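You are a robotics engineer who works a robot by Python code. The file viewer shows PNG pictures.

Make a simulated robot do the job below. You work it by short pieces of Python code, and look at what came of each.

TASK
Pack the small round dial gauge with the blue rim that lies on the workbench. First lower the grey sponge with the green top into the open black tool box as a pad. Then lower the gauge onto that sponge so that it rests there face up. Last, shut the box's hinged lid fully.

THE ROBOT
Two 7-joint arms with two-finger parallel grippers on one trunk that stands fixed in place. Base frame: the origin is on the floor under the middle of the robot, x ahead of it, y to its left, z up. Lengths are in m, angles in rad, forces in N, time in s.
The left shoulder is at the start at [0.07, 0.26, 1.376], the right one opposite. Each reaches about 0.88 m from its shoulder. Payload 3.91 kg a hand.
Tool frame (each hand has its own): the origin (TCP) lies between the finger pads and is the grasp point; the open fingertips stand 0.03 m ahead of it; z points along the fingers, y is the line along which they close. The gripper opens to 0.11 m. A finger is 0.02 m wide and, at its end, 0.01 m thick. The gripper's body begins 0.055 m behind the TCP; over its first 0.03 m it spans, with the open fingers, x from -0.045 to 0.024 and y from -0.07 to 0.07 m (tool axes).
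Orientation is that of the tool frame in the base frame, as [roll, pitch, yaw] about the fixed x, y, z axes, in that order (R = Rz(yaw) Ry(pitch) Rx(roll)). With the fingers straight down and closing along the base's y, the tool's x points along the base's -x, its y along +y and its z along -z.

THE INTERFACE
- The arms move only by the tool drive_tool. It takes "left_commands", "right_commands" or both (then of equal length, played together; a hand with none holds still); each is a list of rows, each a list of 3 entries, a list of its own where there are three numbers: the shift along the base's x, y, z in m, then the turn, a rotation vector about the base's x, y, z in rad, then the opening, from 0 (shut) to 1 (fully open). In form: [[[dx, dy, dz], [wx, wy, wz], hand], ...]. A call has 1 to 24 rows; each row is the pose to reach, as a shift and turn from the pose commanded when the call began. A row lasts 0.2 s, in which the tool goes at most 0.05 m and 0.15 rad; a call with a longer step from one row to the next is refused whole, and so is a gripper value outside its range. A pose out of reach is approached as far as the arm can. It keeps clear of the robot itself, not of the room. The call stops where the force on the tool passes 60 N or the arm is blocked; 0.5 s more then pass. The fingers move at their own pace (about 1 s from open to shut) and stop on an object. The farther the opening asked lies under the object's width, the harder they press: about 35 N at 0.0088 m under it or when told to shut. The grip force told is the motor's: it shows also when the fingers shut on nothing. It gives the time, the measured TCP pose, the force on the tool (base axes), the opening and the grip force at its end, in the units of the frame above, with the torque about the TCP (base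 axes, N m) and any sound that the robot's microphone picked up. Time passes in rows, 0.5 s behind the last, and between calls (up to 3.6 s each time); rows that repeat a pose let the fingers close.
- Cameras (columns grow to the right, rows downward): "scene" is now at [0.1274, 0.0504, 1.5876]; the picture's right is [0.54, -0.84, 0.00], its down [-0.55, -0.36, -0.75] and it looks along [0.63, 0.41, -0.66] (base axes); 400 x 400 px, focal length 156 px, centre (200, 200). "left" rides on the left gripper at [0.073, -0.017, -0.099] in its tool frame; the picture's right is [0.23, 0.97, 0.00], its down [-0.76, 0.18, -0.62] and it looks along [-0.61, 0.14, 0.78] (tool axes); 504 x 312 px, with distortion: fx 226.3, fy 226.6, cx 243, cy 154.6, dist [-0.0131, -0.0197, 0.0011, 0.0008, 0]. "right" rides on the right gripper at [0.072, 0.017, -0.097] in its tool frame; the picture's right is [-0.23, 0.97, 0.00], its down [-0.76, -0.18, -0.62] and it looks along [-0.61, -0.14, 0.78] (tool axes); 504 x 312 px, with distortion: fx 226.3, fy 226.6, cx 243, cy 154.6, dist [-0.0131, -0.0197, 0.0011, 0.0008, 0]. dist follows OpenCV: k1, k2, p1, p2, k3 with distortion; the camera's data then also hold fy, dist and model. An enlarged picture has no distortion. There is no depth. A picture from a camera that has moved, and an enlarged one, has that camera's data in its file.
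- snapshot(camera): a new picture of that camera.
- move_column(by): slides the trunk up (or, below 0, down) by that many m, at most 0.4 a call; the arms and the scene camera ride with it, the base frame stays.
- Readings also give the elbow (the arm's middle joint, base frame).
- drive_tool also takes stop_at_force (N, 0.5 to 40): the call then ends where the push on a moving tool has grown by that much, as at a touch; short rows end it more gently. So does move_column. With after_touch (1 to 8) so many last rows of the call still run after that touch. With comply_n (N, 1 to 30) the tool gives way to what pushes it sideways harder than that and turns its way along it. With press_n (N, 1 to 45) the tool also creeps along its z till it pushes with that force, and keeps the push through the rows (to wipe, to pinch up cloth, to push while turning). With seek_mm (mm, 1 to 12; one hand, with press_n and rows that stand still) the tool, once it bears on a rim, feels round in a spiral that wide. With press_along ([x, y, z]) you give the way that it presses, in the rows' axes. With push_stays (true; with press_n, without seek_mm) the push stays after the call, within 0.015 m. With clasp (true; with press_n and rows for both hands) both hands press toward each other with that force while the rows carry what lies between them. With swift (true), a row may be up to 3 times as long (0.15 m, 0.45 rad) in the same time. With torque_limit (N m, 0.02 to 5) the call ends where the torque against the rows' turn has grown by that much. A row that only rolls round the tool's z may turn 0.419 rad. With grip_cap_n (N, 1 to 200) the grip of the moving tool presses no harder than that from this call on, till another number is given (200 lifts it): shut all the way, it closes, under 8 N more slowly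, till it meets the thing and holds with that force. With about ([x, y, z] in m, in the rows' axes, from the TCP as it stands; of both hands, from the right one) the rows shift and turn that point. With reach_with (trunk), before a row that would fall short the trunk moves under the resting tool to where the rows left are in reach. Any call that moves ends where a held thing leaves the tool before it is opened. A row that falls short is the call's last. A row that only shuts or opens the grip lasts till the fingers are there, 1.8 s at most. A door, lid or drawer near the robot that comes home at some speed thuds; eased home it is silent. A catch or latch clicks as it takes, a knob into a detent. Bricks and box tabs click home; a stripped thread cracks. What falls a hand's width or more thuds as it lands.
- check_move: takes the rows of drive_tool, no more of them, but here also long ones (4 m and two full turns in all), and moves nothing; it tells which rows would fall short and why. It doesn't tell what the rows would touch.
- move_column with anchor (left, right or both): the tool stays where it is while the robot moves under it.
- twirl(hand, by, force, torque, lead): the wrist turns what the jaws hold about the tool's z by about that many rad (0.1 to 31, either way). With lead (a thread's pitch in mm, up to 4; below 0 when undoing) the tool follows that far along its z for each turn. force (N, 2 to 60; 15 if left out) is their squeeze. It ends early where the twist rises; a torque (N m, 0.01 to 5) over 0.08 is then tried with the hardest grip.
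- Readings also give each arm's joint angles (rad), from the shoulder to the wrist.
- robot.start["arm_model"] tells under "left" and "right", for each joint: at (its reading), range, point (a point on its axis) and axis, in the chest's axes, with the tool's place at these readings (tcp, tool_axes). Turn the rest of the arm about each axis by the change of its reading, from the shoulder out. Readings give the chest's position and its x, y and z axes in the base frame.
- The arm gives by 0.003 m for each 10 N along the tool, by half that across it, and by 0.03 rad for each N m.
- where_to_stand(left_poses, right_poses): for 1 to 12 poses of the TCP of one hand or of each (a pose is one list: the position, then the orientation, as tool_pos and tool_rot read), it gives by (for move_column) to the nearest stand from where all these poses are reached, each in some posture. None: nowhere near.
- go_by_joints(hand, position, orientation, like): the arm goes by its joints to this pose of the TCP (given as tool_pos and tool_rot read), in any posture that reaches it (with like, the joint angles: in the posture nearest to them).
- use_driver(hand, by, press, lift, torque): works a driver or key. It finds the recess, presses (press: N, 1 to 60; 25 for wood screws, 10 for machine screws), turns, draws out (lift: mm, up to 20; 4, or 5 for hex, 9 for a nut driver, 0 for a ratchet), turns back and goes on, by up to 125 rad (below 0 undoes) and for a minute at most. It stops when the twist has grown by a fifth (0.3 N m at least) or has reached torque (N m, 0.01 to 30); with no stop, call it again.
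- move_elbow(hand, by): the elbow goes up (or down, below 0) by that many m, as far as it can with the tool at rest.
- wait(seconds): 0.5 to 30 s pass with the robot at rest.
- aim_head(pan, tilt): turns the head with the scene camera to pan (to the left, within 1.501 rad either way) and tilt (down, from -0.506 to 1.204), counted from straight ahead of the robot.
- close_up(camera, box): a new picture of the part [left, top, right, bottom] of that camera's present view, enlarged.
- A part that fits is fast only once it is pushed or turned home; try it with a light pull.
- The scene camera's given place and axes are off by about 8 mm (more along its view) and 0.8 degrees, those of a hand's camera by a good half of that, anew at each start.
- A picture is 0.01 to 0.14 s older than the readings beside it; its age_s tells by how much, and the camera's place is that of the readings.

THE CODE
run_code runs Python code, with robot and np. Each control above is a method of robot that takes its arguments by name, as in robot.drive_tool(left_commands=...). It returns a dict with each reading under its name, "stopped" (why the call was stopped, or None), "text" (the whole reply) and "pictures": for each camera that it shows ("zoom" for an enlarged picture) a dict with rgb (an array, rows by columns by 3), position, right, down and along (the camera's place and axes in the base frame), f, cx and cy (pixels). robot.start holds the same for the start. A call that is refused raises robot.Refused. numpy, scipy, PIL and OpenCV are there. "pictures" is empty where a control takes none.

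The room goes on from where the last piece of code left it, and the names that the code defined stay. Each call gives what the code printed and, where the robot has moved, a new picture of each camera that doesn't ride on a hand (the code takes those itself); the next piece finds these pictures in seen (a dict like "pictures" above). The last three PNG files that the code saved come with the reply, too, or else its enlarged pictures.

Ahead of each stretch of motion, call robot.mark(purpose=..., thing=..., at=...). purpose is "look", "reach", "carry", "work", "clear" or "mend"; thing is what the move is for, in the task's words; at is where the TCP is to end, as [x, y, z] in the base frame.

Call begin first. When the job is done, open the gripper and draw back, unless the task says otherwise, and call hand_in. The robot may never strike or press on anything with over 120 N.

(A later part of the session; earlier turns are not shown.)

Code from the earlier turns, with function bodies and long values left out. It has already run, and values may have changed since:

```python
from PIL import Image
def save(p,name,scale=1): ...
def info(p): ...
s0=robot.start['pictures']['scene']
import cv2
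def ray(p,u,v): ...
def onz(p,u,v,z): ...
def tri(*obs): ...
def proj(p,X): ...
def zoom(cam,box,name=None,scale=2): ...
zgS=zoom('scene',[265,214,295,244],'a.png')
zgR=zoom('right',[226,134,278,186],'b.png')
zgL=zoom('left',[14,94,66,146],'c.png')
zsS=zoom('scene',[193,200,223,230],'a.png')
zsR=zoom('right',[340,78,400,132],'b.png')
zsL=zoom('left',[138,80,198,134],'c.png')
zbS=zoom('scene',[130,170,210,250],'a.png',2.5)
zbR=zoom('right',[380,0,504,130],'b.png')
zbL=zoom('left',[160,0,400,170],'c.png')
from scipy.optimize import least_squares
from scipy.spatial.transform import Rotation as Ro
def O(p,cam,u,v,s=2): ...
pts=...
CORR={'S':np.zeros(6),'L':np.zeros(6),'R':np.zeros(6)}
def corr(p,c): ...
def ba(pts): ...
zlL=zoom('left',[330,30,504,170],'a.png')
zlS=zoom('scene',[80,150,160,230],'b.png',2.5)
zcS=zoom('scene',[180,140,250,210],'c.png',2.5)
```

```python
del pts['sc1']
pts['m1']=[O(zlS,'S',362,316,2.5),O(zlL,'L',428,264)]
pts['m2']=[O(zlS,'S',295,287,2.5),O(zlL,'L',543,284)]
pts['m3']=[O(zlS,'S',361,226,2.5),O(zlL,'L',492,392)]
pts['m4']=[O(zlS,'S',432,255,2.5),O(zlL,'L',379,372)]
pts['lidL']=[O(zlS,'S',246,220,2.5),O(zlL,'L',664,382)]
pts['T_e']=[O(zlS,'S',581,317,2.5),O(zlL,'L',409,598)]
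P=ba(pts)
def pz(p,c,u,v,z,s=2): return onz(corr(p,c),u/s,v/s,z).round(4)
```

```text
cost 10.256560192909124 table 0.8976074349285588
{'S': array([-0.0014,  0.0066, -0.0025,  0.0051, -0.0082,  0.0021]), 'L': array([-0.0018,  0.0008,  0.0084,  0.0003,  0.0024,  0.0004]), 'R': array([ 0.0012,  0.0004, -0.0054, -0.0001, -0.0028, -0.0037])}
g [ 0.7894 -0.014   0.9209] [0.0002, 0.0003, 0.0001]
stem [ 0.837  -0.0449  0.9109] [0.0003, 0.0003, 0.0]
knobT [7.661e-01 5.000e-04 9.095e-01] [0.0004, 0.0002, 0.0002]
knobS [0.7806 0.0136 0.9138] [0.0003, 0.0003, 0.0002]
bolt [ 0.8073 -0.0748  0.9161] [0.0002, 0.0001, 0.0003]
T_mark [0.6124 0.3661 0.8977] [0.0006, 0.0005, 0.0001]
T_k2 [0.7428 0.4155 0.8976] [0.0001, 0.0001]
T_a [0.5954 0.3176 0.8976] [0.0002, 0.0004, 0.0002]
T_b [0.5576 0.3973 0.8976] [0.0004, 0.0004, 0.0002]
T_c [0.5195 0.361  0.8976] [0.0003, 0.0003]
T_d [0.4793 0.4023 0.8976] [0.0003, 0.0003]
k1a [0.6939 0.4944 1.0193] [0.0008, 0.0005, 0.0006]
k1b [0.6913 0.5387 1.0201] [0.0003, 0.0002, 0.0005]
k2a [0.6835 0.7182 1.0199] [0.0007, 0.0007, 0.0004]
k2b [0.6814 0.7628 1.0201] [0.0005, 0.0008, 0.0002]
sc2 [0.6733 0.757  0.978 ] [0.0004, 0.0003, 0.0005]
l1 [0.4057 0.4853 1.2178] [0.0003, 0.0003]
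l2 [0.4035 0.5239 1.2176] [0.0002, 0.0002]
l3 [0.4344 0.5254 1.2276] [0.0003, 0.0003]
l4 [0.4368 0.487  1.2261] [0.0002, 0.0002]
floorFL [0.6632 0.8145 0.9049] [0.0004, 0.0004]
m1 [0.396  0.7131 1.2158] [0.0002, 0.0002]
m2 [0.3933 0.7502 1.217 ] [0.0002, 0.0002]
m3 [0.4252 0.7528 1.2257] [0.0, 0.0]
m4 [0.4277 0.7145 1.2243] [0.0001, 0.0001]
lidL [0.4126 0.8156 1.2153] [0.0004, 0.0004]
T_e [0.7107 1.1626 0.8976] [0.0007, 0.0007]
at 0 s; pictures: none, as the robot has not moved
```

```python
def t2(*obs): return tri(*[(corr(p,c),u,v) for p,c,u,v in obs])
print('rim far right',t2(O(zbS,'S',860,322,2.5),O(zbR,'R',365,605),O(zbL,'L',171,517)))
print('rim near right',t2(O(zbS,'S',603,608,2.5),O(zbR,'R',442,270),O(zbL,'L',182,226)))
for nm,p,c,u,v,s in [('far-left',zbS,'S',235,90,2.5),('far right',zbS,'S',860,322,2.5),('near right',zbS,'S',603,608,2.5),('hinge?',zbS,'S',586,606,2.5),('near right R',zbR,'R',442,270,2),('hinge R',zbR,'R',457,261,2),('right edge',zbL,'L',174,350,2),('right edge',zbL,'L',169,490,2),('far edge',zbL,'L',220,529,2),('far edge',zbL,'L',650,589,2),('left edge',zbL,'L',770,474,2),('left edge',zbL,'L',832,360,2)]:
    print(nm,pz(p,c,u,v,1.018,s))
print('bottom', pz(zbS,'S',625,776,.898,2.5), pz(zbS,'S',848,525,.898,2.5),pz(zbR,'R',315,238,.898),pz(zbR,'R',272,508,.898))
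print('lid tip right',t2(O(zbS,'S',400,283,2.5),O(zbL,'L',80,200)))
print('lid top corner right',t2(O(zbS,'S',300,410,2.5),O(zbL,'L',105,30)))
print('lid top corner left',t2(O(zlS,'S',160,318,2.5),O(zlL,'L',724,225)))
print('lip',t2(O(zlS,'S',645,392,2.5),O(zbL,'L',595,282)),t2(O(zlS,'S',504,333,2.5),O(zbL,'L',793,318)))
print('handle',t2(O(zlS,'S',735,745,2.5),O(zbL,'L',480,80)),t2(O(zlS,'S',468,605,2.5),O(zbL,'L',800,152)))
print('sponge')
print(t2(O(zsS,'S',185,463),O(zsR,'R',680,145),O(zsL,'L',634,184)))
print(t2(O(zsS,'S',405,197),O(zsR,'R',632,492),O(zsL,'L',617,537)))
print(t2(O(zsS,'S',440,582),O(zsR,'R',390,207),O(zsL,'L',355,130)))
print(t2(O(zsS,'S',648,300),O(zsL,'L',347,492)))
print('sp bottom',pz(zsS,'S',432,668,.8976),pz(zsS,'S',190,553,.8976))
print('jug base',pz(zcS,'S',415,793,.898,2.5),pz(zcS,'S',415,855,.898,2.5),pz(zcS,'S',320,790,.898,2.5),pz(zcS,'S',515,790,.898,2.5))
for z in (1.04,1.06,1.08): print('jug top',pz(zcS,'S',425,548,z,2.5),pz(zcS,'S',400,620,z,2.5),pz(zcS,'S',600,640,z,2.5))
print('gauge rim',[pz(zgR,'R',u,v,.922) for u,v in [(423,315),(573,315),(498,256),(498,377)]])
```

```text
rim far right (array([0.6888, 0.4327, 1.0205]), [0.0001, 0.0004, 0.0003])
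rim near right (array([0.4918, 0.4227, 1.0177]), [0.0007, 0.0019, 0.002])
far-left [0.6732 0.8228 1.018 ]
far right [0.6913 0.4344 1.018 ]
near right [0.4911 0.4217 1.018 ]
hinge? [0.4884 0.4279 1.018 ]
near right R [0.4898 0.423  1.018 ]
hinge R [0.4871 0.4289 1.018 ]
right edge [0.5669 0.4242 1.018 ]
right edge [0.6688 0.4293 1.018 ]
far edge [0.6936 0.467  1.018 ]
far edge [0.6761 0.7885 1.018 ]
left edge [0.5644 0.8228 1.018 ]
left edge [0.4823 0.8164 1.018 ]
bottom [0.4985 0.4306 0.898 ] [0.6778 0.4342 0.898 ] [0.4983 0.4295 0.898 ] [0.6808 0.4375 0.898 ]
lid tip right (array([0.4277, 0.4218, 1.2218]), [0.0007, 0.0007])
lid top corner right (array([0.3843, 0.4236, 1.2028]), [0.0014, 0.0014])
lid top corner left (array([0.368 , 0.8103, 1.197 ]), [0.0002, 0.0002])
lip (array([0.4167, 0.5845, 1.2188]), [0.0002, 0.0002]) (array([0.4125, 0.6531, 1.2205]), [0.0001, 0.0001])
handle (array([0.3831, 0.5475, 1.1015]), [0.0006, 0.0006]) (array([0.3762, 0.6865, 1.1077]), [0.0, 0.0])
sponge
(array([0.625 , 0.385 , 0.9261]), [0.001, 0.0004, 0.001])
(array([0.7188, 0.3866, 0.9284]), [0.0009, 0.0004, 0.001])
(array([0.6277, 0.3227, 0.9233]), [0.001, 0.0004, 0.0011])
(array([0.7178, 0.3227, 0.9313]), [0.0001, 0.0001])
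sp bottom [0.6271 0.3229 0.8976] [0.6262 0.3837 0.8976]
jug base [0.8528 0.4581 0.898 ] [0.8134 0.4347 0.898 ] [0.8298 0.4981 0.898 ] [0.881  0.4185 0.898 ]
jug top [0.8508 0.4569 1.04  ] [0.7974 0.4377 1.04  ] [0.8301 0.3598 1.04  ]
jug top [0.824  0.4419 1.06  ] [0.7726 0.4234 1.06  ] [0.804  0.3484 1.06  ]
jug top [0.7972 0.4269 1.08  ] [0.7477 0.4091 1.08  ] [0.778  0.3369 1.08  ]
gauge rim [array([ 0.7834, -0.0341,  0.922 ]), array([0.7927, 0.0066, 0.922 ]), array([ 0.7675, -0.0094,  0.922 ]), array([ 0.8105, -0.0184,  0.922 ])]
at 0 s; pictures: none, as the robot has not moved
```

```python
AM=robot.start['arm_model']
def fk(q,hand='left',chest=np.array([0,0,1.3754])):
    m=AM[hand]; R=np.eye(3); t=np.zeros(3); ps=[]; ax=[]
    for i in range(7):
        p=np.array(m['point'][i]); a=np.array(m['axis'][i]); a=a/np.linalg.norm(a)
        ps.append(R@p+t+chest); ax.append(R@a)
        Ri=Ro.from_rotvec(a*(q[i]-m['at'][i])).as_matrix()
        t=R@(p-Ri@p)+t; R=R@Ri
    return R@np.array(m['tcp'])+t+chest, R@np.array(m['tool_axes']).T, np.array(ps), np.array(ax)
RD=np.diag([-1.,1,-1])
def Rt(az,tilt,roll=0):
    # fingers lean by tilt toward azimuth az (deg); roll about the tool's z
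    return Ro.from_euler('z',az,degrees=True).as_matrix()@Ro.from_euler('y',-tilt,degrees=True).as_matrix()@RD@Ro.from_euler('z',roll,degrees=True).as_matrix()
def rpy(R): return Ro.from_matrix(R).as_euler('xyz')
def pose(p,R): return [float(x) for x in list(p)+list(rpy(R))]
G=np.array([0.789,-0.014,0.912])
for tilt in (0,15,20,25,30,35,40,45):
  for roll in (0,180):
    R=Rt(-30,tilt,roll); p=G-0.018*R[:,2]
    print(tilt,roll,robot.where_to_stand(left_poses=[pose(p,R)])['text'])
r=robot.check_move(left_commands=[[[0.26,-0.155,-0.2],[0,0,0],1],[[0.26,-0.155,-0.455],[0,0,0],1]])
print(r)
print(robot.where_to_stand(left_poses=[pose([.672,.354,.933],RD)]))
```

```text
0 0 by: None
0 180 by: None
15 0 by: None
15 180 by: None
20 0 by: None
20 180 by: None
25 0 by: None
25 180 by: None
30 0 by: None
30 180 by: None
35 0 by: -0.3
35 180 by: -0.3
40 0 by: -0.3
40 180 by: -0.3
45 0 by: -0.3
45 180 by: -0.3
{'stopped': None, 'text': 'left hand would fall short: row 1, 2 (row 1: joint 1, 2, 5 at its end (1 is at the shoulder); short by 0.088 m and 0.0 rad; another posture of the arm reaches the last pose; with reach_with the robot looks for a place from which the rows are in reach)', 'left hand would fall short': 'row 1, 2 (row 1: joint 1, 2, 5 at its end (1 is at the shoulder); short by 0.088 m and 0.0 rad; another posture of the arm reaches the last pose; with reach_with the robot looks for a place from which the rows are in reach)', 'pictures': {}}
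{'stopped': None, 'text': 'by: -0.2', 'by': -0.2, 'pictures': {}}
at 0 s; pictures: scene
```

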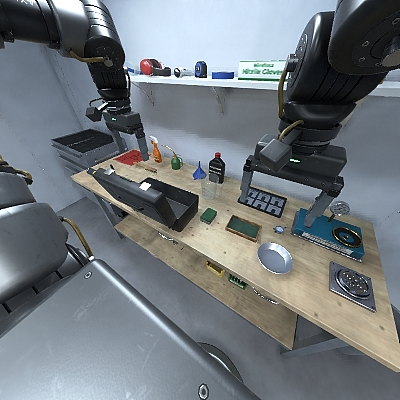

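```python
zhR=zoom('scene',[220,80,380,240],'a.png',2.5)
zhL=zoom('scene',[70,70,170,170],'b.png',2.5)
ztR=zoom('right',[190,80,340,190],'c.png',2)
```

```text
at 0 s; pictures: a.png, b.png, c.png
```

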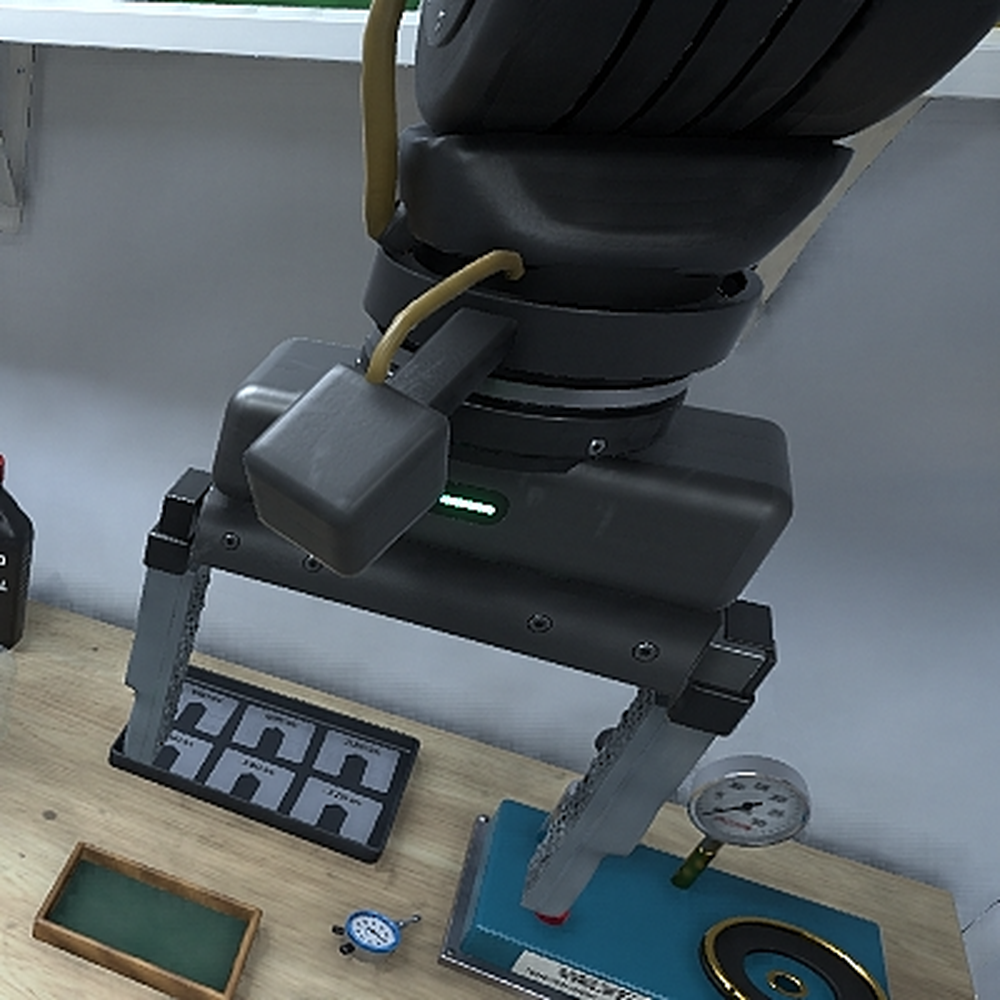

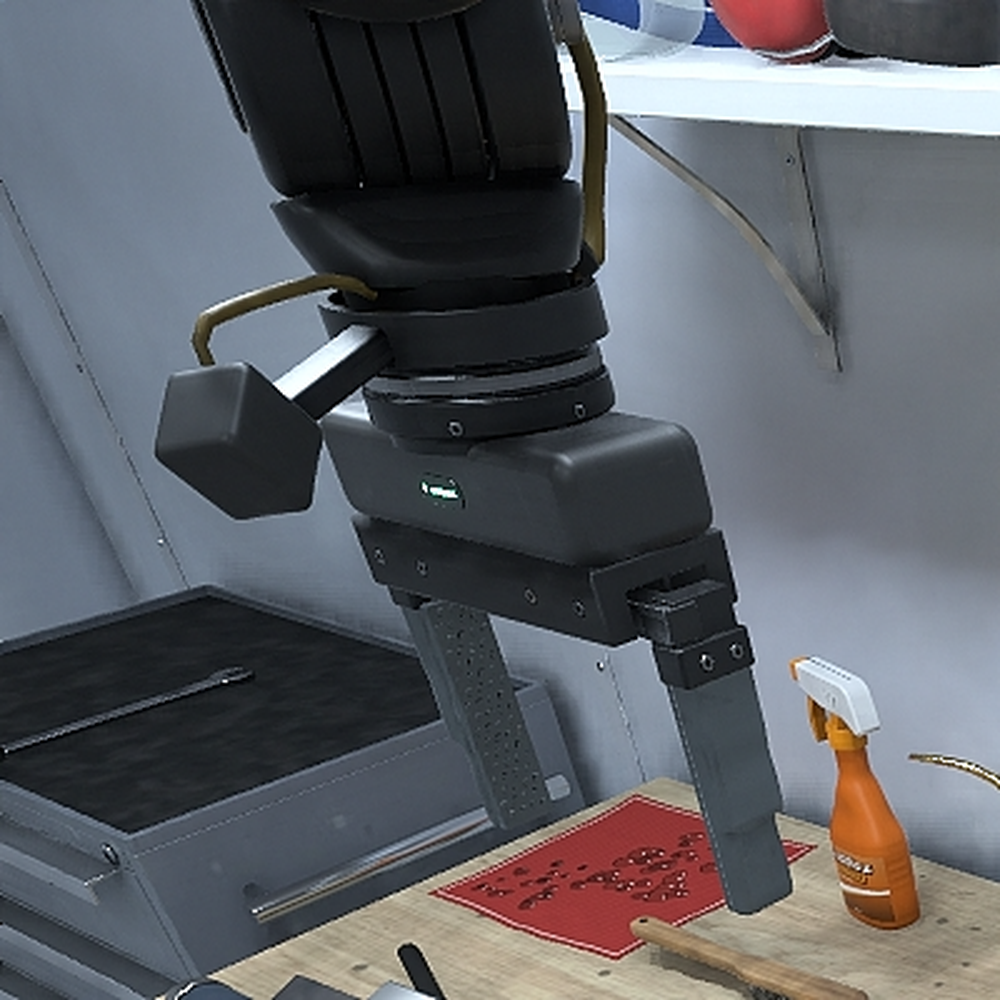

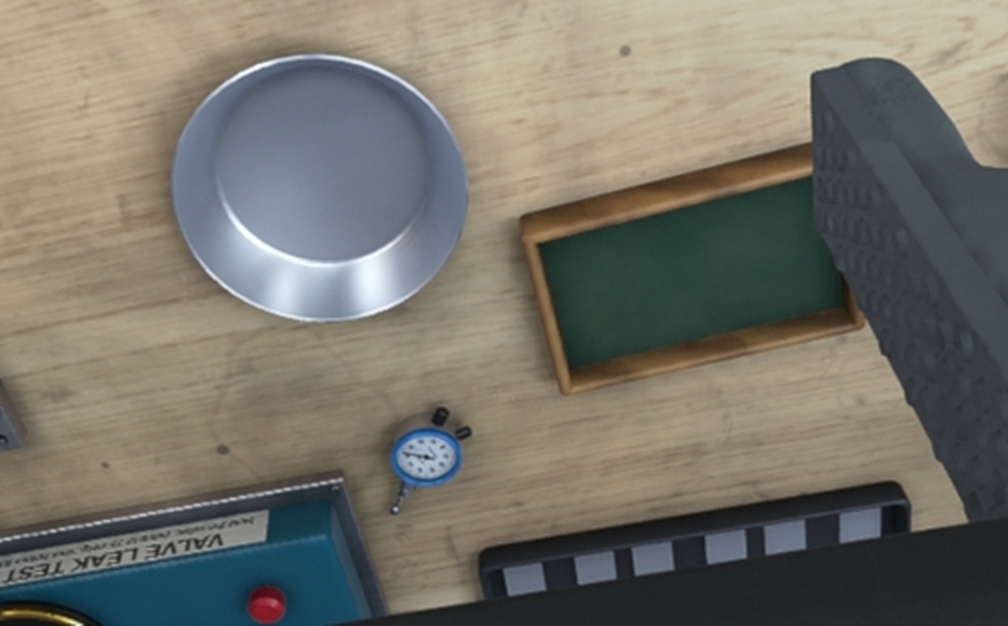

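```python
from PIL import ImageDraw
qL=np.array(robot.start['left_joint angles']); qR=np.array(robot.start['right_joint angles'])
im=Image.fromarray(s0['rgb']).resize((1200,1200),Image.LANCZOS); d=ImageDraw.Draw(im)
sc=corr(s0,'S')
def drawsphere(d,cam,c,r,s,col):
    w=c-cam['position']; D=np.linalg.norm(w); w/=D
    if w@cam['along']<0.15: return
    a=np.cross(w,[0,0,1]); a/=np.linalg.norm(a); b=np.cross(w,a); t=np.linspace(0,2*np.pi,40)
    al=np.arcsin(min(r/D,0.99))
    X=cam['position']+np.cos(al)*w+np.sin(al)*(np.outer(np.cos(t),a)+np.outer(np.sin(t),b))
    d.line([tuple(x) for x in proj(cam,X)*s],fill=col,width=1)
for hand,q in (('left',qL),('right',qR)):
    p,R,ps,ax=fk(q,hand); print(p,ps.round(3))
    for i in (3,4,5,6): drawsphere(d,sc,ps[i],0.05,3,'red')
    drawsphere(d,sc,p,0.005,3,'yellow')
    for sy in(-1,1): drawsphere(d,sc,p+R@[0,sy*.06,.03],0.003,3,'lime')
im.save('a.png')
# gripper size
def onplane(p,c,u,v,s,pt,n):
    o,dd=ray(corr(p,c),u/s,v/s); return o+dd*((pt-o)@n)/(dd@n)
pR=np.array(robot.start['right_tool_pos']); pL=np.array(robot.start['left_tool_pos'])
for uv in [(225,400),(212,480),(785,500),(725,608),(190,560),(680,703)]:
    print(uv,(RD.T@(onplane(zhR,'S',*uv,2.5,pR+[-.022,0,0],np.array([1,0,0]))-pR)).round(3))
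for uv in [(735,912),(790,895),(780,812),(705,825),(675,690),(750,670)]:
    print(uv,(RD.T@(onplane(zhL,'S',*uv,2.5,pL+[0,-.064,0],np.array([0,1,0]))-pL)).round(3))
for uv in [(155,455),(235,518),(310,510),(322,430),(245,363),(170,375)]:
    print(uv,(RD.T@(onplane(zhL,'S',*uv,2.5,pL+[0,-.018,0],np.array([0,1,0]))-pL)).round(3))
```

```text
[0.41270039 0.50864389 1.38995532] [[0.07  0.188 1.376]
 [0.07  0.26  1.376]
 [0.087 0.331 1.462]
 [0.156 0.495 1.661]
 [0.386 0.458 1.633]
 [0.413 0.508 1.58 ]
 [0.413 0.509 1.525]]
[0.38275223 0.05181655 1.40193641] [[ 0.07  -0.188  1.375]
 [ 0.07  -0.26   1.375]
 [ 0.13  -0.249  1.471]
 [ 0.277 -0.194  1.687]
 [ 0.324  0.03   1.637]
 [ 0.383  0.052  1.592]
 [ 0.383  0.052  1.537]]
(225, 400) [ 0.022  0.053 -0.091]
(212, 480) [ 0.022  0.051 -0.071]
(785, 500) [ 0.022 -0.055 -0.095]
(725, 608) [ 0.022 -0.057 -0.071]
(190, 560) [ 0.022  0.052 -0.048]
(680, 703) [ 0.022 -0.06  -0.047]
(735, 912) [ 0.013 -0.064  0.034]
(790, 895) [-0.009 -0.064  0.037]
(780, 812) [-0.013 -0.064  0.011]
(705, 825) [ 0.015 -0.064  0.004]
(675, 690) [ 0.013 -0.064 -0.035]
(750, 670) [-0.014 -0.064 -0.033]
(155, 455) [ 0.101 -0.018 -0.107]
(235, 518) [ 0.089 -0.018 -0.091]
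(310, 510) [ 0.071 -0.018 -0.089]
(322, 430) [ 0.061 -0.018 -0.105]
(245, 363) [ 0.073 -0.018 -0.121]
(170, 375) [ 0.09  -0.018 -0.122]
at 0 s; pictures: a.png
```

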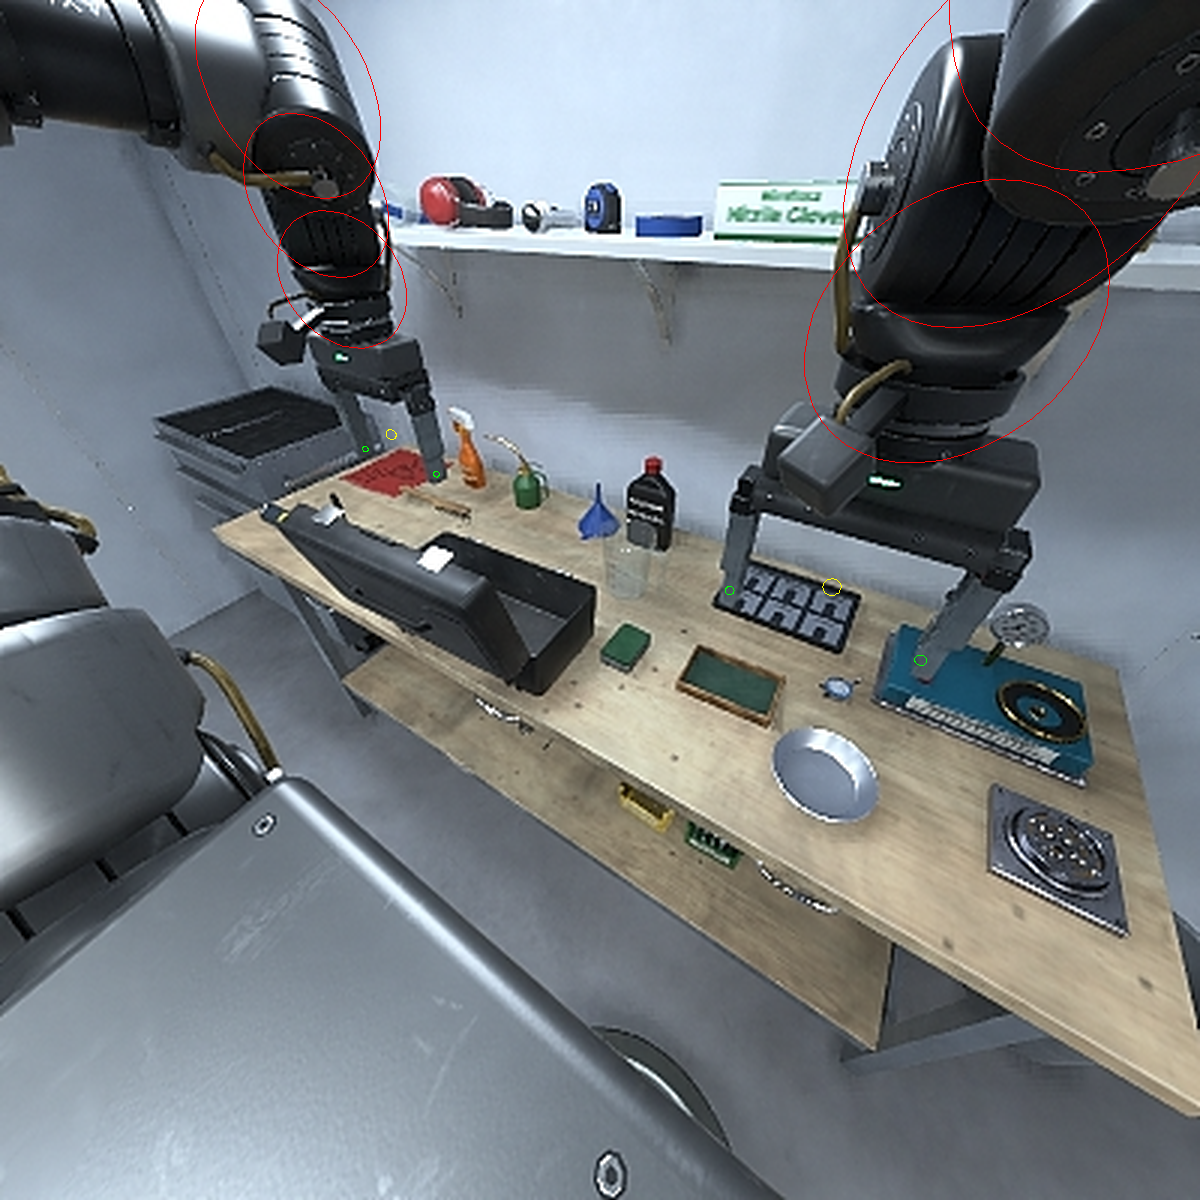

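```python
import time
ZT=0.899
YAW=np.radians(2.7); RB=Ro.from_euler('z',YAW).as_matrix()
H=np.array([0.476,0.619,1.019])   # hinge middle
def sdbox(p,lo,hi):
    c=(np.array(lo)+hi)/2; h=(np.array(hi)-lo)/2; q=np.abs(p-c)-h
    return np.linalg.norm(np.maximum(q,0),axis=-1)+np.minimum(q.max(-1),0)
def sd_env(X,ang=106):
    b=(X-H)@RB; o={}
    o['wall']=np.min([sdbox(b,[0,-.2,-.12],[.006,.2,0]),sdbox(b,[.204,-.2,-.12],[.21,.2,0]),sdbox(b,[0,-.2,-.12],[.21,-.194,0]),sdbox(b,[0,.194,-.12],[.21,.2,0])],0)
    l=b@Ro.from_euler('y',-ang,degrees=True).as_matrix()
    o['lid']=np.min([sdbox(l,[0,-.2,0],[.212,.2,.052]),sdbox(l,[.09,-.085,.05],[.12,.085,.08]),sdbox(l,[.2,-.135,-.015],[.216,.135,.02])],0)
    r=np.linalg.norm(X[:,:2]-[.85,.457],axis=1)-.07; dz=X[:,2]-1.05
    o['jug']=np.hypot(np.maximum(r,0),np.maximum(dz,0))+np.minimum(np.maximum(r,dz),0)
    o['bench']=sdbox(X,[.43,-.6,.85],[1.15,1.5,ZT])
    return o
def hand_sph(op=0.11,hand='left'):
    S=[]
    for sy in(-1,1):
        for z in np.arange(-.05,.03,.01):
            for x in(-.008,.008): S.append([x,sy*(op/2+.006),z,.006])
        for x in (-.006,.006): S.append([x,sy*(op/2+.005),.026,.005])
        S.append([0,sy*(op/2+.005),-.055,.013])
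    for y in np.linspace(-.05,.05,6):
        for z in(-.058,-.075,-.09):
            for x in(-.035,-.01,.014): S.append([x,y,z,.011])
    for z in(-.125,-.15): S.append([0,0,z,.047])
    sg=-1 if hand=='left' else 1
    S.append([.081,sg*.019,-.106,.024]); S.append([.055,sg*.013,-.125,.015]); S.append([.078,sg*.018,-.135,.01])
    return np.array(S)
def arm_sph(q,dz,op=0.11,hand='left'):
    p,R,ps,ax=fk(q,hand,np.array([0,0,1.3754+dz]))
    A=[]
    for a,b,r,n in((ps[2],ps[3],.062,8),(ps[3],ps[4],.055,8),(ps[4],ps[5],.052,3),(ps[5],ps[6],.05,2)):
        for t in np.linspace(0,1,n): A.append(np.r_[a+(b-a)*t,r])
    S=hand_sph(op,hand); S[:,:3]=S[:,:3]@R.T+p
    return np.array(A),S
def clear(q,dz,op=.11,ang=106,hand='left'):
    A,S=arm_sph(q,dz,op,hand); o={}
    for nm,X in(('arm',A),('hand',S)):
        e=sd_env(X[:,:3],ang); k=min(e,key=lambda k:(e[k]-X[:,3]).min()); o[nm]=(k,round(float((e[k]-X[:,3]).min()),3))
    return o
def skew(a): return np.array([[0,-a[2],a[1]],[a[2],0,-a[0]],[-a[1],a[0],0]])
_M={}
for h in('left','right'):
    m=AM[h]; A_=np.array(m['axis']); A_/=np.linalg.norm(A_,axis=1)[:,None]
    _M[h]=(np.array(m['point']),A_,[skew(a) for a in A_],[skew(a)@skew(a) for a in A_],np.array(m['at']),np.array(m['tcp']),Ro.from_matrix(np.array(m['tool_axes']).T).as_matrix())
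I3=np.eye(3)
def fk(q,hand='left',chest=np.array([0,0,1.3754])):
    Pp,A_,K,K2,at,tcp,TA=_M[hand]; R=I3; t=np.zeros(3); ps=np.zeros((7,3)); ax=np.zeros((7,3)); dq=np.array(q)-at; s=np.sin(dq); c=1-np.cos(dq)
    for i in range(7):
        ps[i]=R@Pp[i]+t; ax[i]=R@A_[i]; R=R@(I3+s[i]*K[i]+c[i]*K2[i]); t=ps[i]-R@Pp[i]
    return R@tcp+t+chest,R@TA,ps+chest,ax
LIM=np.array(AM['left']['range'])
def rv(M): return cv2.Rodrigues(M)[0].ravel()
def ik(p,R,dz,q0,hand='left',it=60,mg=0.03):
    q=np.clip(np.array(q0,float),LIM[:,0]+mg,LIM[:,1]-mg); ch=np.array([0,0,1.3754+dz])
    for k in range(it):
        pp,RR,ps,ax=fk(q,hand,ch); e=np.r_[p-pp,0.3*rv(R@RR.T)]
        if np.linalg.norm(e)<2e-4: return q,0.
        J=np.r_[np.cross(ax,pp-ps).T,0.3*ax.T]; free=np.ones(7)
        for _ in range(3):
            Jf=J*free; dq=Jf.T@np.linalg.solve(Jf@Jf.T+(1e-5+0.3*e@e)*np.eye(6),e)
            bad=((q<=LIM[:,0]+mg+1e-9)&(dq<0))|((q>=LIM[:,1]-mg-1e-9)&(dq>0))
            if not bad.any(): break
            free[bad]=0
        dq*=min(1,0.4/max(np.abs(dq).max(),1e-9)); q=np.clip(q+dq,LIM[:,0]+mg,LIM[:,1]-mg)
    return q,float(np.linalg.norm(e))
rng=np.random.default_rng(0)
def iks(p,R,dz,n=25,hand='left'):
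    out=[]
    for i in range(n):
        q,e=ik(np.array(p),R,dz,rng.uniform(LIM[:,0],LIM[:,1])*0.8,hand)
        if e==0: out.append(q)
    return out
np.set_printoptions(precision=3,suppress=True,linewidth=160)
t0=time.time()
def show(nm,p,R,dz,op=.085,n=25,k=6,ang=106):
    qs=iks(p,R,dz,n); qs.sort(key=lambda q:q[2]); print(nm,dz,len(qs))
    for q in [qs[i] for i in sorted(set(np.linspace(0,len(qs)-1,k).astype(int)))] if qs else []:
        print('   ',q,fk(q,'left',np.array([0,0,1.3754+dz]))[2][3],clear(q,dz,op,ang))
for dz in(-.1,-.2): show('sponge',[.672,.354,.935],RD,dz)
for dz in(0,-.1): show('sponge t20',[.668,.354,.935],Rt(0,20),dz)
for dz in(-.05,-.1,-.2): show('place',[.6,.53,.94],RD,dz)
for roll in(0,180):
    R=Rt(-30,36,roll); show('gauge %d'%roll,G-.02*R[:,2],R,-.3)
print(time.time()-t0)
```

```text
sponge -0.1 15
    [ 1.539  0.328 -2.007  0.611 -1.277  0.343  1.912] [0.437 0.355 1.251] {'arm': ('lid', 0.006), 'hand': ('bench', 0.005)}
    [ 1.46   0.277 -1.652  0.345 -1.433  0.069  1.648] [0.44  0.333 1.232] {'arm': ('lid', 0.023), 'hand': ('bench', 0.005)}
    [ 1.209  0.286 -0.09   0.328 -1.436 -1.385  1.196] [0.421 0.364 1.176] {'arm': ('lid', -0.01), 'hand': ('bench', 0.005)}
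    [ 1.223  0.005  0.195  0.329  1.436 -1.388 -1.506] [0.436 0.268 1.175] {'arm': ('wall', 0.04), 'hand': ('bench', 0.005)}
    [ 1.406  0.05   0.955  0.095  1.436 -0.631 -1.619] [0.444 0.304 1.231] {'arm': ('wall', 0.04), 'hand': ('bench', 0.005)}
    [ 1.567 -0.022  2.104  0.671  1.216  0.406 -2.295] [0.449 0.278 1.258] {'arm': ('wall', 0.04), 'hand': ('bench', 0.005)}
sponge -0.2 10
    [ 1.789  0.355 -2.225  0.83  -1.266  0.536  2.061] [0.429 0.368 1.236] {'arm': ('lid', -0.012), 'hand': ('bench', 0.005)}
    [ 1.715  0.357 -1.993  0.697 -1.434  0.371  1.908] [0.432 0.365 1.216] {'arm': ('lid', -0.011), 'hand': ('bench', 0.005)}
    [ 1.714  0.357 -1.989  0.695 -1.436  0.368  1.905] [0.432 0.365 1.215] {'arm': ('lid', -0.011), 'hand': ('bench', 0.005)}
    [ 1.714  0.357 -1.989  0.695 -1.436  0.368  1.905] [0.432 0.365 1.215] {'arm': ('lid', -0.011), 'hand': ('bench', 0.005)}
    [ 1.714  0.357 -1.989  0.695 -1.436  0.368  1.906] [0.432 0.365 1.215] {'arm': ('lid', -0.011), 'hand': ('bench', 0.005)}
    [ 1.714  0.357 -1.989  0.695 -1.436  0.368  1.906] [0.432 0.365 1.215] {'arm': ('lid', -0.011), 'hand': ('bench', 0.005)}
sponge t20 0 15
    [ 1.203  0.611 -1.535  1.072 -0.937 -0.31   1.918] [0.376 0.452 1.259] {'arm': ('lid', -0.037), 'hand': ('bench', 0.005)}
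    [ 0.988  0.574 -0.994  1.017 -1.085 -0.584  1.634] [0.356 0.444 1.207] {'arm': ('lid', -0.067), 'hand': ('bench', 0.005)}
    [ 0.804  0.459 -0.451  0.994 -1.138 -0.92   1.307] [0.338 0.415 1.156] {'arm': ('lid', -0.054), 'hand': ('bench', 0.005)}
    [ 0.621  0.197  0.158  1.119 -0.778 -1.364  0.56 ] [0.31  0.339 1.092] {'arm': ('lid', -0.014), 'hand': ('bench', 0.005)}
    [ 0.621 -0.013  0.22   1.177  0.501 -1.423 -0.705] [0.315 0.262 1.085] {'arm': ('wall', 0.033), 'hand': ('bench', 0.005)}
    [ 0.647 -0.036  0.24   1.151  0.648 -1.399 -0.86 ] [0.322 0.253 1.092] {'arm': ('wall', 0.033), 'hand': ('bench', 0.005)}
sponge t20 -0.1 18
    [ 1.411  0.68  -1.59   1.263 -1.117 -0.266  2.096] [0.38  0.474 1.225] {'arm': ('lid', -0.054), 'hand': ('bench', 0.005)}
    [ 1.077  0.593 -0.812  1.152 -1.429 -0.68   1.811] [0.367 0.453 1.14 ] {'arm': ('lid', -0.069), 'hand': ('bench', 0.005)}
    [ 1.072  0.589 -0.795  1.149 -1.435 -0.69   1.805] [0.367 0.452 1.138] {'arm': ('lid', -0.07), 'hand': ('bench', 0.005)}
    [ 0.736  0.118 -0.107  1.279  1.06  -1.743 -0.998] [0.345 0.301 1.017] {'arm': ('wall', 0.033), 'hand': ('bench', 0.005)}
    [ 0.771  0.05   0.513  1.244 -1.179 -1.746  0.682] [0.352 0.294 1.024] {'arm': ('lid', -0.003), 'hand': ('bench', 0.005)}
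    [ 1.223 -0.294  1.146  1.154  1.425 -0.671 -2.234] [0.422 0.177 1.161] {'arm': ('wall', 0.033), 'hand': ('bench', 0.005)}
place -0.05 17
    [ 1.517  0.681 -2.151  0.791 -1.078  0.385  1.791] [0.379 0.478 1.292] {'arm': ('lid', -0.019), 'hand': ('bench', 0.01)}
    [ 1.276  0.641 -1.179  0.409 -1.432 -0.284  1.272] [0.38  0.463 1.244] {'arm': ('lid', -0.051), 'hand': ('bench', 0.01)}
    [ 1.096  0.27   0.389  0.434  1.42  -1.341 -1.831] [0.405 0.372 1.186] {'arm': ('lid', -0.023), 'hand': ('bench', 0.01)}
    [ 0.907  0.454  0.485  0.631 -1.28  -1.705  0.637] [0.35  0.439 1.141] {'arm': ('lid', -0.073), 'hand': ('bench', 0.01)}
    [ 0.864  0.403  0.567  0.744 -1.148 -1.785  0.48 ] [0.347 0.423 1.123] {'arm': ('lid', -0.081), 'hand': ('bench', 0.01)}
    [ 1.588  0.278  2.364  0.879  0.911  0.488 -2.891] [0.428 0.385 1.31 ] {'arm': ('lid', 0.011), 'hand': ('bench', 0.01)}
place -0.1 10
    [ 1.597  0.725 -2.056  0.847 -1.222  0.319  1.744] [0.372 0.49  1.269] {'arm': ('lid', -0.035), 'hand': ('bench', 0.01)}
    [ 1.449  0.724 -1.591  0.681 -1.436  0.021  1.53 ] [0.372 0.487 1.238] {'arm': ('lid', -0.055), 'hand': ('bench', 0.01)}
    [ 0.767  0.384  0.139  1.114  0.45  -1.977 -0.788] [0.334 0.406 1.045] {'arm': ('lid', -0.065), 'hand': ('bench', 0.01)}
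    [ 0.77   0.322  0.41   1.143 -0.18  -1.968 -0.346] [0.337 0.391 1.04 ] {'arm': ('lid', -0.073), 'hand': ('bench', 0.01)}
    [ 0.792  0.306  0.506  1.119 -0.417 -1.975 -0.178] [0.342 0.388 1.044] {'arm': ('lid', -0.072), 'hand': ('bench', 0.01)}
    [ 0.798  0.303  0.528  1.11  -0.473 -1.977 -0.137] [0.344 0.388 1.046] {'arm': ('lid', -0.071), 'hand': ('bench', 0.01)}
place -0.2 11
    [ 1.78   0.741 -2.021  0.874 -1.433  0.315  1.691] [0.364 0.495 1.224] {'arm': ('lid', -0.061), 'hand': ('bench', 0.01)}
    [ 1.778  0.741 -2.015  0.872 -1.436  0.311  1.688] [0.364 0.495 1.224] {'arm': ('lid', -0.061), 'hand': ('bench', 0.01)}
    [ 1.778  0.742 -2.014  0.872 -1.436  0.311  1.689] [0.364 0.495 1.224] {'arm': ('lid', -0.061), 'hand': ('bench', 0.01)}
    [-1.113  2.51   0.394  1.13  -0.857  0.686  2.105] [0.363 0.474 1.288] {'arm': ('lid', -0.032), 'hand': ('bench', 0.01)}
    [-1.122  2.502  0.425  1.12  -0.891  0.674  2.081] [0.362 0.475 1.285] {'arm': ('lid', -0.033), 'hand': ('bench', 0.01)}
    [ 1.727  0.189  1.845  0.872  1.436  0.311 -2.631] [0.433 0.36  1.224] {'arm': ('lid', -0.015), 'hand': ('bench', 0.01)}
gauge 0 -0.3 12
    [ 1.723 -0.111 -1.716  0.575 -0.988  0.091  1.817] [0.439 0.187 1.128] {'arm': ('bench', 0.088), 'hand': ('bench', -0.0)}
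    [ 1.625 -0.135 -1.217  0.416 -1.112 -0.274  1.448] [0.44  0.18  1.106] {'arm': ('bench', 0.088), 'hand': ('bench', -0.0)}
    [ 1.545 -0.133 -0.84   0.418 -1.11  -0.599  1.221] [0.442 0.187 1.087] {'arm': ('bench', 0.088), 'hand': ('bench', -0.0)}
    [ 1.431 -0.146 -0.471  0.513 -1.047 -0.941  0.986] [0.442 0.191 1.051] {'arm': ('bench', 0.088), 'hand': ('bench', -0.0)}
    [ 1.399 -0.156 -0.383  0.546 -1.015 -1.024  0.915] [0.441 0.189 1.04 ] {'arm': ('bench', 0.079), 'hand': ('bench', -0.0)}
    [ 1.158 -0.343 -0.007  0.889 -0.133 -1.455 -0.109] [0.409 0.132 0.961] {'arm': ('bench', 0.004), 'hand': ('bench', -0.0)}
gauge 180 -0.3 12
    [ 1.938 -0.163 -2.53   0.86  -0.367  0.438 -0.577] [0.425 0.181 1.185] {'arm': ('bench', 0.088), 'hand': ('bench', -0.0)}
    [ 1.713 -0.113 -1.675  0.56  -1.005  0.064 -1.357] [0.439 0.187 1.125] {'arm': ('bench', 0.088), 'hand': ('bench', -0.0)}
    [ 1.574 -0.134 -0.965  0.408 -1.118 -0.488 -1.846] [0.441 0.184 1.094] {'arm': ('bench', 0.088), 'hand': ('bench', -0.0)}
    [ 1.156 -0.352 -0.008  0.894 -0.065 -1.458  2.97 ] [0.407 0.129 0.961] {'arm': ('bench', 0.004), 'hand': ('bench', -0.0)}
    [ 1.155 -0.356 -0.008  0.894 -0.029 -1.458  2.936] [0.407 0.127 0.961] {'arm': ('bench', 0.004), 'hand': ('bench', -0.0)}
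    [ 1.155 -0.361 -0.008  0.894  0.005 -1.458  2.905] [0.406 0.126 0.961] {'arm': ('bench', 0.004), 'hand': ('bench', -0.0)}
1.1157448291778564
at 0 s; pictures: none, as the robot has not moved
```

```python
from scipy.optimize import minimize
def clr_vec(q,dz,op,ang=106):
    A,S=arm_sph(q,dz,op)
    ea=sd_env(A[:,:3],ang); es=sd_env(S[:,:3],ang); es.pop('bench')
    return np.min(list(ea.values()),0)-A[:,3], np.min(list(es.values()),0)-S[:,3]
def opt_place(tilt,roll,zc,off,op,x0=None,fix=None,mg=0.08,azb=(-60,200),wh=2.0):
    # x: q7,dz,bx,by,az,c
    def tgt(x):
        R=Rt(np.degrees(x[10]),tilt,roll); c=H+RB@[x[8],x[9],0]; c[2]=zc
        return c-off*R[:,2],R
    def eq(x):
        p,R=tgt(x); pp,RR,_,_=fk(x[:7],'left',np.array([0,0,1.3754+x[7]])); return np.r_[p-pp,.3*rv(R@RR.T)]
    def iq(x):
        a,s=clr_vec(x[:7],x[7],op); return np.r_[a-x[11],wh*s-x[11]]
    b=[(l+mg,h-mg) for l,h in LIM]+[(-.45,.04),(.06,.15),(-.14,.14),tuple(np.radians(azb)),(-.2,.2)]
    if fix:
        for k,v in fix.items(): b[k]=(v,v) if np.isscalar(v) else v
    if x0 is None:
        x0=np.array([rng.uniform(*bb) for bb in b]); x0[11]=0
        p,R=tgt(x0); x0[:7]=ik(p,R,x0[7],x0[:7]*.8)[0]
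    s=minimize(lambda x:-x[11],x0,jac=lambda x:np.r_[np.zeros(11),-1],bounds=b,constraints=[{'type':'eq','fun':eq},{'type':'ineq','fun':iq}],method='SLSQP',options={'maxiter':80,'ftol':1e-5})
    return s.x if np.linalg.norm(eq(s.x))<1e-3 and iq(s.x).min()>-1e-3 else None
def best(tilt,roll,zc,off,op,n=12,k=4,**kw):
    xs=[opt_place(tilt,roll,zc,off,op,**kw) for i in range(n)]; xs=[x for x in xs if x is not None]; xs.sort(key=lambda x:-x[11])
    print('tilt',tilt,'roll',roll); out=[]
    for x in xs:
        if any(np.abs(x[:7]-y[:7]).max()<.3 for y in out): continue
        out.append(x)
        if len(out)<=k: print('  q',x[:7],'dz %.2f b %.3f %.3f az %.0f'%(x[7],x[8],x[9],np.degrees(x[10])),fk(x[:7],'left',np.array([0,0,1.3754+x[7]]))[2][3],clear(x[:7],x[7],op))
    return out
t0=time.time()
for tilt in(0,35,45):
    for roll in(0,180):
        best(tilt,roll,.947,.02,.06)
print(time.time()-t0)
```

```text
tilt 0 roll 0
  q [ 1.579  0.175  2.191  0.978  1.039  0.338 -2.767] dz -0.03 b 0.110 -0.115 az 3 [0.438 0.351 1.331] {'arm': ('lid', 0.038), 'hand': ('wall', 0.019)}
  q [1.636 0.198 2.351 1.065 0.87  0.411 0.229] dz -0.02 b 0.105 -0.115 az 183 [0.437 0.356 1.353] {'arm': ('lid', 0.037), 'hand': ('wall', 0.018)}
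  q [ 1.476  0.575 -2.486  0.819 -0.714  0.527 -1.063] dz 0.04 b 0.121 -0.119 az 179 [0.394 0.45  1.36 ] {'arm': ('lid', 0.029), 'hand': ('wall', 0.014)}
  q [-1.072  2.486  0.321  1.427 -0.684  0.502 -1.031] dz -0.13 b 0.081 -0.130 az 168 [0.352 0.483 1.368] {'arm': ('lid', 0.005), 'hand': ('wall', 0.002)}
tilt 0 roll 180
  q [ 1.231  0.313  1.341  0.115  1.269 -0.357 -1.859] dz 0.04 b 0.123 -0.126 az 183 [0.403 0.405 1.305] {'arm': ('lid', 0.016), 'hand': ('wall', 0.008)}
  q [-1.072  2.486  0.388  1.381 -0.772  0.53   2.32 ] dz -0.15 b 0.091 -0.134 az 182 [0.353 0.481 1.352] {'arm': ('lid', 0.002), 'hand': ('lid', 0.001)}
  q [ 0.86   0.223  0.19   0.689  0.829 -1.57  -1.57 ] dz 0.03 b 0.142 -0.140 az 154 [0.368 0.349 1.188] {'arm': ('lid', -0.01), 'hand': ('wall', -0.005)}
  q [-1.072  2.486 -0.01   1.308 -0.36   0.637  0.264] dz -0.12 b 0.067 -0.041 az 62 [0.348 0.491 1.376] {'arm': ('lid', -0.01), 'hand': ('wall', -0.005)}
tilt 35 roll 0
  q [ 1.459  0.525 -2.486  0.85  -0.989 -0.049 -2.67 ] dz 0.01 b 0.119 -0.022 az 86 [0.402 0.433 1.328] {'arm': ('lid', 0.015), 'hand': ('wall', 0.008)}
  q [ 1.242  0.231 -2.466  0.273 -1.132  0.196 -2.711] dz 0.04 b 0.137 -0.090 az 94 [0.415 0.328 1.272] {'arm': ('wall', 0.007), 'hand': ('wall', 0.004)}
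  q [-1.072  2.486  0.45   1.5   -1.086 -0.101 -2.669] dz -0.18 b 0.100 -0.040 az 74 [0.354 0.48  1.321] {'arm': ('lid', -0.015), 'hand': ('wall', -0.007)}
  q [ 1.302  0.216 -0.853  0.115  1.315 -1.927  0.717] dz -0.17 b 0.133 -0.102 az 123 [0.436 0.318 1.129] {'arm': ('wall', 0.007), 'hand': ('wall', -0.012)}
tilt 35 roll 180
  q [ 1.149  0.202 -0.185  0.115  1.386 -1.259 -2.511] dz -0.05 b 0.094 -0.066 az 121 [0.422 0.33  1.202] {'arm': ('wall', 0.024), 'hand': ('wall', 0.012)}
  q [ 1.823  0.514 -2.444  1.52  -1.355 -0.07   1.002] dz -0.11 b 0.060 -0.139 az 93 [0.404 0.429 1.328] {'arm': ('wall', 0.012), 'hand': ('wall', -0.009)}
  q [1.477 0.266 2.486 0.354 0.708 1.362 2.697] dz -0.09 b 0.128 -0.081 az 133 [0.426 0.378 1.232] {'arm': ('lid', -0.022), 'hand': ('wall', -0.011)}
  q [ 1.609 -0.2    1.231  1.112  1.386  0.217  2.122] dz -0.29 b 0.150 -0.103 az 87 [0.446 0.213 1.115] {'arm': ('wall', 0.005), 'hand': ('wall', -0.013)}
tilt 45 roll 0
  q [ 1.688  0.025  2.346  1.151  0.04   0.815 -1.312] dz -0.13 b 0.075 -0.005 az 117 [0.448 0.291 1.268] {'arm': ('wall', 0.042), 'hand': ('wall', 0.026)}
  q [ 1.45   0.507 -2.485  1.158 -0.975 -0.466 -2.632] dz 0.03 b 0.117 -0.075 az 69 [0.404 0.427 1.343] {'arm': ('wall', -0.008), 'hand': ('wall', -0.007)}
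  q [ 1.418  0.318 -2.485  1.107 -1.286 -0.189 -2.128] dz 0.04 b 0.060 -0.137 az 93 [0.427 0.36  1.331] {'arm': ('wall', 0.01), 'hand': ('wall', -0.009)}
  q [ 1.032  0.301 -0.366  0.198 -0.153 -1.817  2.552] dz 0.02 b 0.060 -0.114 az 149 [0.398 0.361 1.229] {'arm': ('lid', -0.012), 'hand': ('wall', -0.013)}
tilt 45 roll 180
  q [ 1.643 -0.005  2.192  1.138  0.275  0.802  1.989] dz -0.13 b 0.075 -0.004 az 117 [0.449 0.283 1.255] {'arm': ('lid', 0.042), 'hand': ('wall', 0.028)}
  q [ 1.172  0.129 -2.172  0.129 -1.185 -0.235  0.207] dz 0.04 b 0.150 -0.123 az 87 [0.412 0.283 1.251] {'arm': ('wall', -0.0), 'hand': ('wall', -0.013)}
  q [ 2.519 -0.283  2.475  1.919  0.062  0.195  0.79 ] dz -0.41 b 0.081 -0.127 az 59 [0.305 0.173 1.254] {'arm': ('lid', -0.015), 'hand': ('wall', -0.014)}
  q [ 1.532 -0.163  1.559  1.004  1.385  0.734  2.9  ] dz -0.18 b 0.060 -0.112 az 128 [0.448 0.229 1.177] {'arm': ('wall', -0.012), 'hand': ('wall', -0.016)}
9.074795246124268
at 0 s; pictures: none, as the robot has not moved
```

```python
def pr(x,op=.06):
    if x is None: print('  none'); return
    print('  q',x[:7],'dz %.2f b %.3f %.3f az %.0f'%(x[7],x[8],x[9],np.degrees(x[10])),fk(x[:7],'left',np.array([0,0,1.3754+x[7]]))[2][3],clear(x[:7],x[7],op))
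for tilt in (0,10,20,30,35,40,45,50,55):
    print(tilt); res=[]
    for k in range(6):
        x0=np.r_[1.643,-0.005,2.192,1.138,0.275,0.802,1.989,-.13,.075,-.03,np.radians(117),0]+rng.normal(size=12)*np.r_[[.1]*7,.04,.005,.03,.2,0]
        x=opt_place(tilt,180,.947,.02,.06,x0=x0,mg=.1,wh=1.5)
        if x is not None: res.append(x)
    res.sort(key=lambda x:-x[11])
    for x in res[:2]: pr(x)
for tilt in (36,40,45):
  for az in(-25,-35,-50):
    R=Rt(az,tilt,180)
    for dz in (-.2,-.3):
        qs=iks(G-.02*R[:,2],R,dz,30); qs=[q for q in qs if q[2]>0.3]; qs.sort(key=lambda q:-q[1]); print(tilt,az,dz,qs[:1])
```

```text
0
  q [1.561 0.157 2.219 1.027 0.993 0.309 1.91 ] dz -0.01 b 0.102 -0.121 az 93 [0.44  0.343 1.342] {'arm': ('lid', 0.042), 'hand': ('wall', 0.028)}
  q [1.561 0.157 2.219 1.027 0.993 0.309 1.91 ] dz -0.01 b 0.102 -0.121 az 93 [0.44  0.343 1.342] {'arm': ('lid', 0.042), 'hand': ('wall', 0.028)}
10
  q [1.592 0.156 2.466 1.078 0.555 0.429 1.711] dz 0.01 b 0.110 -0.102 az 93 [0.441 0.338 1.37 ] {'arm': ('lid', 0.049), 'hand': ('wall', 0.033)}
  q [1.578 0.145 2.423 1.068 0.601 0.416 1.749] dz 0.01 b 0.110 -0.102 az 93 [0.442 0.335 1.366] {'arm': ('lid', 0.049), 'hand': ('wall', 0.033)}
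20
  q [1.589 0.052 2.297 1.14  0.544 0.41  1.832] dz -0.02 b 0.108 -0.076 az 96 [0.447 0.302 1.343] {'arm': ('lid', 0.048), 'hand': ('wall', 0.032)}
  q [1.598 0.066 2.348 1.141 0.489 0.423 1.794] dz -0.01 b 0.108 -0.076 az 96 [0.447 0.307 1.349] {'arm': ('wall', 0.048), 'hand': ('wall', 0.032)}
30
  q [ 1.405 -0.07   1.512  1.103  1.133  0.165  2.252] dz -0.10 b 0.104 -0.040 az 98 [0.445 0.264 1.212] {'arm': ('lid', 0.049), 'hand': ('wall', 0.032)}
  q [ 1.393 -0.071  1.465  1.104  1.163  0.128  2.245] dz -0.11 b 0.106 -0.040 az 96 [0.444 0.264 1.204] {'arm': ('lid', 0.049), 'hand': ('wall', 0.032)}
35
  q [ 1.456 -0.102  1.628  1.186  0.933  0.228  2.066] dz -0.12 b 0.111 -0.025 az 93 [0.447 0.252 1.213] {'arm': ('wall', 0.047), 'hand': ('wall', 0.032)}
  q [ 1.639 -0.011  2.197  1.189  0.417  0.599  1.964] dz -0.09 b 0.090 -0.030 az 108 [0.449 0.281 1.292] {'arm': ('wall', 0.046), 'hand': ('wall', 0.031)}
40
  q [ 1.492 -0.12   1.679  1.23   0.807  0.289  1.994] dz -0.14 b 0.112 -0.010 az 93 [0.448 0.245 1.203] {'arm': ('wall', 0.046), 'hand': ('wall', 0.031)}
  q [ 1.492 -0.12   1.681  1.23   0.805  0.289  1.994] dz -0.14 b 0.112 -0.010 az 93 [0.448 0.245 1.204] {'arm': ('wall', 0.046), 'hand': ('wall', 0.031)}
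45
  q [ 1.591 -0.06   1.967  1.172  0.508  0.627  2.017] dz -0.14 b 0.091 0.004 az 107 [0.45  0.266 1.229] {'arm': ('wall', 0.042), 'hand': ('wall', 0.028)}
  q [ 1.627 -0.03   2.128  1.168  0.317  0.69   1.93 ] dz -0.13 b 0.087 0.002 az 110 [0.449 0.275 1.249] {'arm': ('wall', 0.042), 'hand': ('wall', 0.028)}
50
  q [ 1.644 -0.004  2.163  1.125  0.204  0.855  1.936] dz -0.16 b 0.072 0.014 az 118 [0.449 0.284 1.23 ] {'arm': ('lid', 0.037), 'hand': ('wall', 0.025)}
  q [ 1.625 -0.018  2.086  1.126  0.308  0.821  1.986] dz -0.16 b 0.075 0.016 az 116 [0.449 0.28  1.223] {'arm': ('lid', 0.037), 'hand': ('wall', 0.028)}
55
  q [ 1.582 -0.056  1.903  1.15   0.383  0.686  1.925] dz -0.19 b 0.093 0.041 az 107 [0.449 0.268 1.179] {'arm': ('wall', 0.032), 'hand': ('wall', 0.025)}
  q [ 1.579 -0.041  1.988  1.135  0.279  0.703  1.886] dz -0.17 b 0.092 0.041 az 107 [0.449 0.273 1.193] {'arm': ('wall', 0.032), 'hand': ('wall', 0.025)}
36 -25 -0.2 []
36 -25 -0.3 []
36 -35 -0.2 []
36 -35 -0.3 []
36 -50 -0.2 [array([ 1.474, -0.346,  0.994,  0.087,  0.761, -0.766,  1.477])]
36 -50 -0.3 [array([ 1.64 , -0.349,  0.945,  0.065,  0.88 , -0.879,  1.504])]
40 -25 -0.2 []
40 -25 -0.3 []
40 -35 -0.2 []
40 -35 -0.3 []
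40 -50 -0.2 [array([ 1.54 , -0.254,  2.358,  0.196,  0.93 ,  0.163,  0.456])]
40 -50 -0.3 [array([ 1.713, -0.257,  2.379,  0.23 ,  1.061,  0.213,  0.53 ])]
45 -25 -0.2 []
45 -25 -0.3 []
45 -35 -0.2 []
45 -35 -0.3 []
45 -50 -0.2 [array([ 1.025, -0.35 ,  0.345,  0.808, -0.345, -1.238,  2.605])]
45 -50 -0.3 [array([ 1.173, -0.319,  0.336,  0.82 , -0.645, -1.363,  2.97 ])]
at 0 s; pictures: none, as the robot has not moved
```

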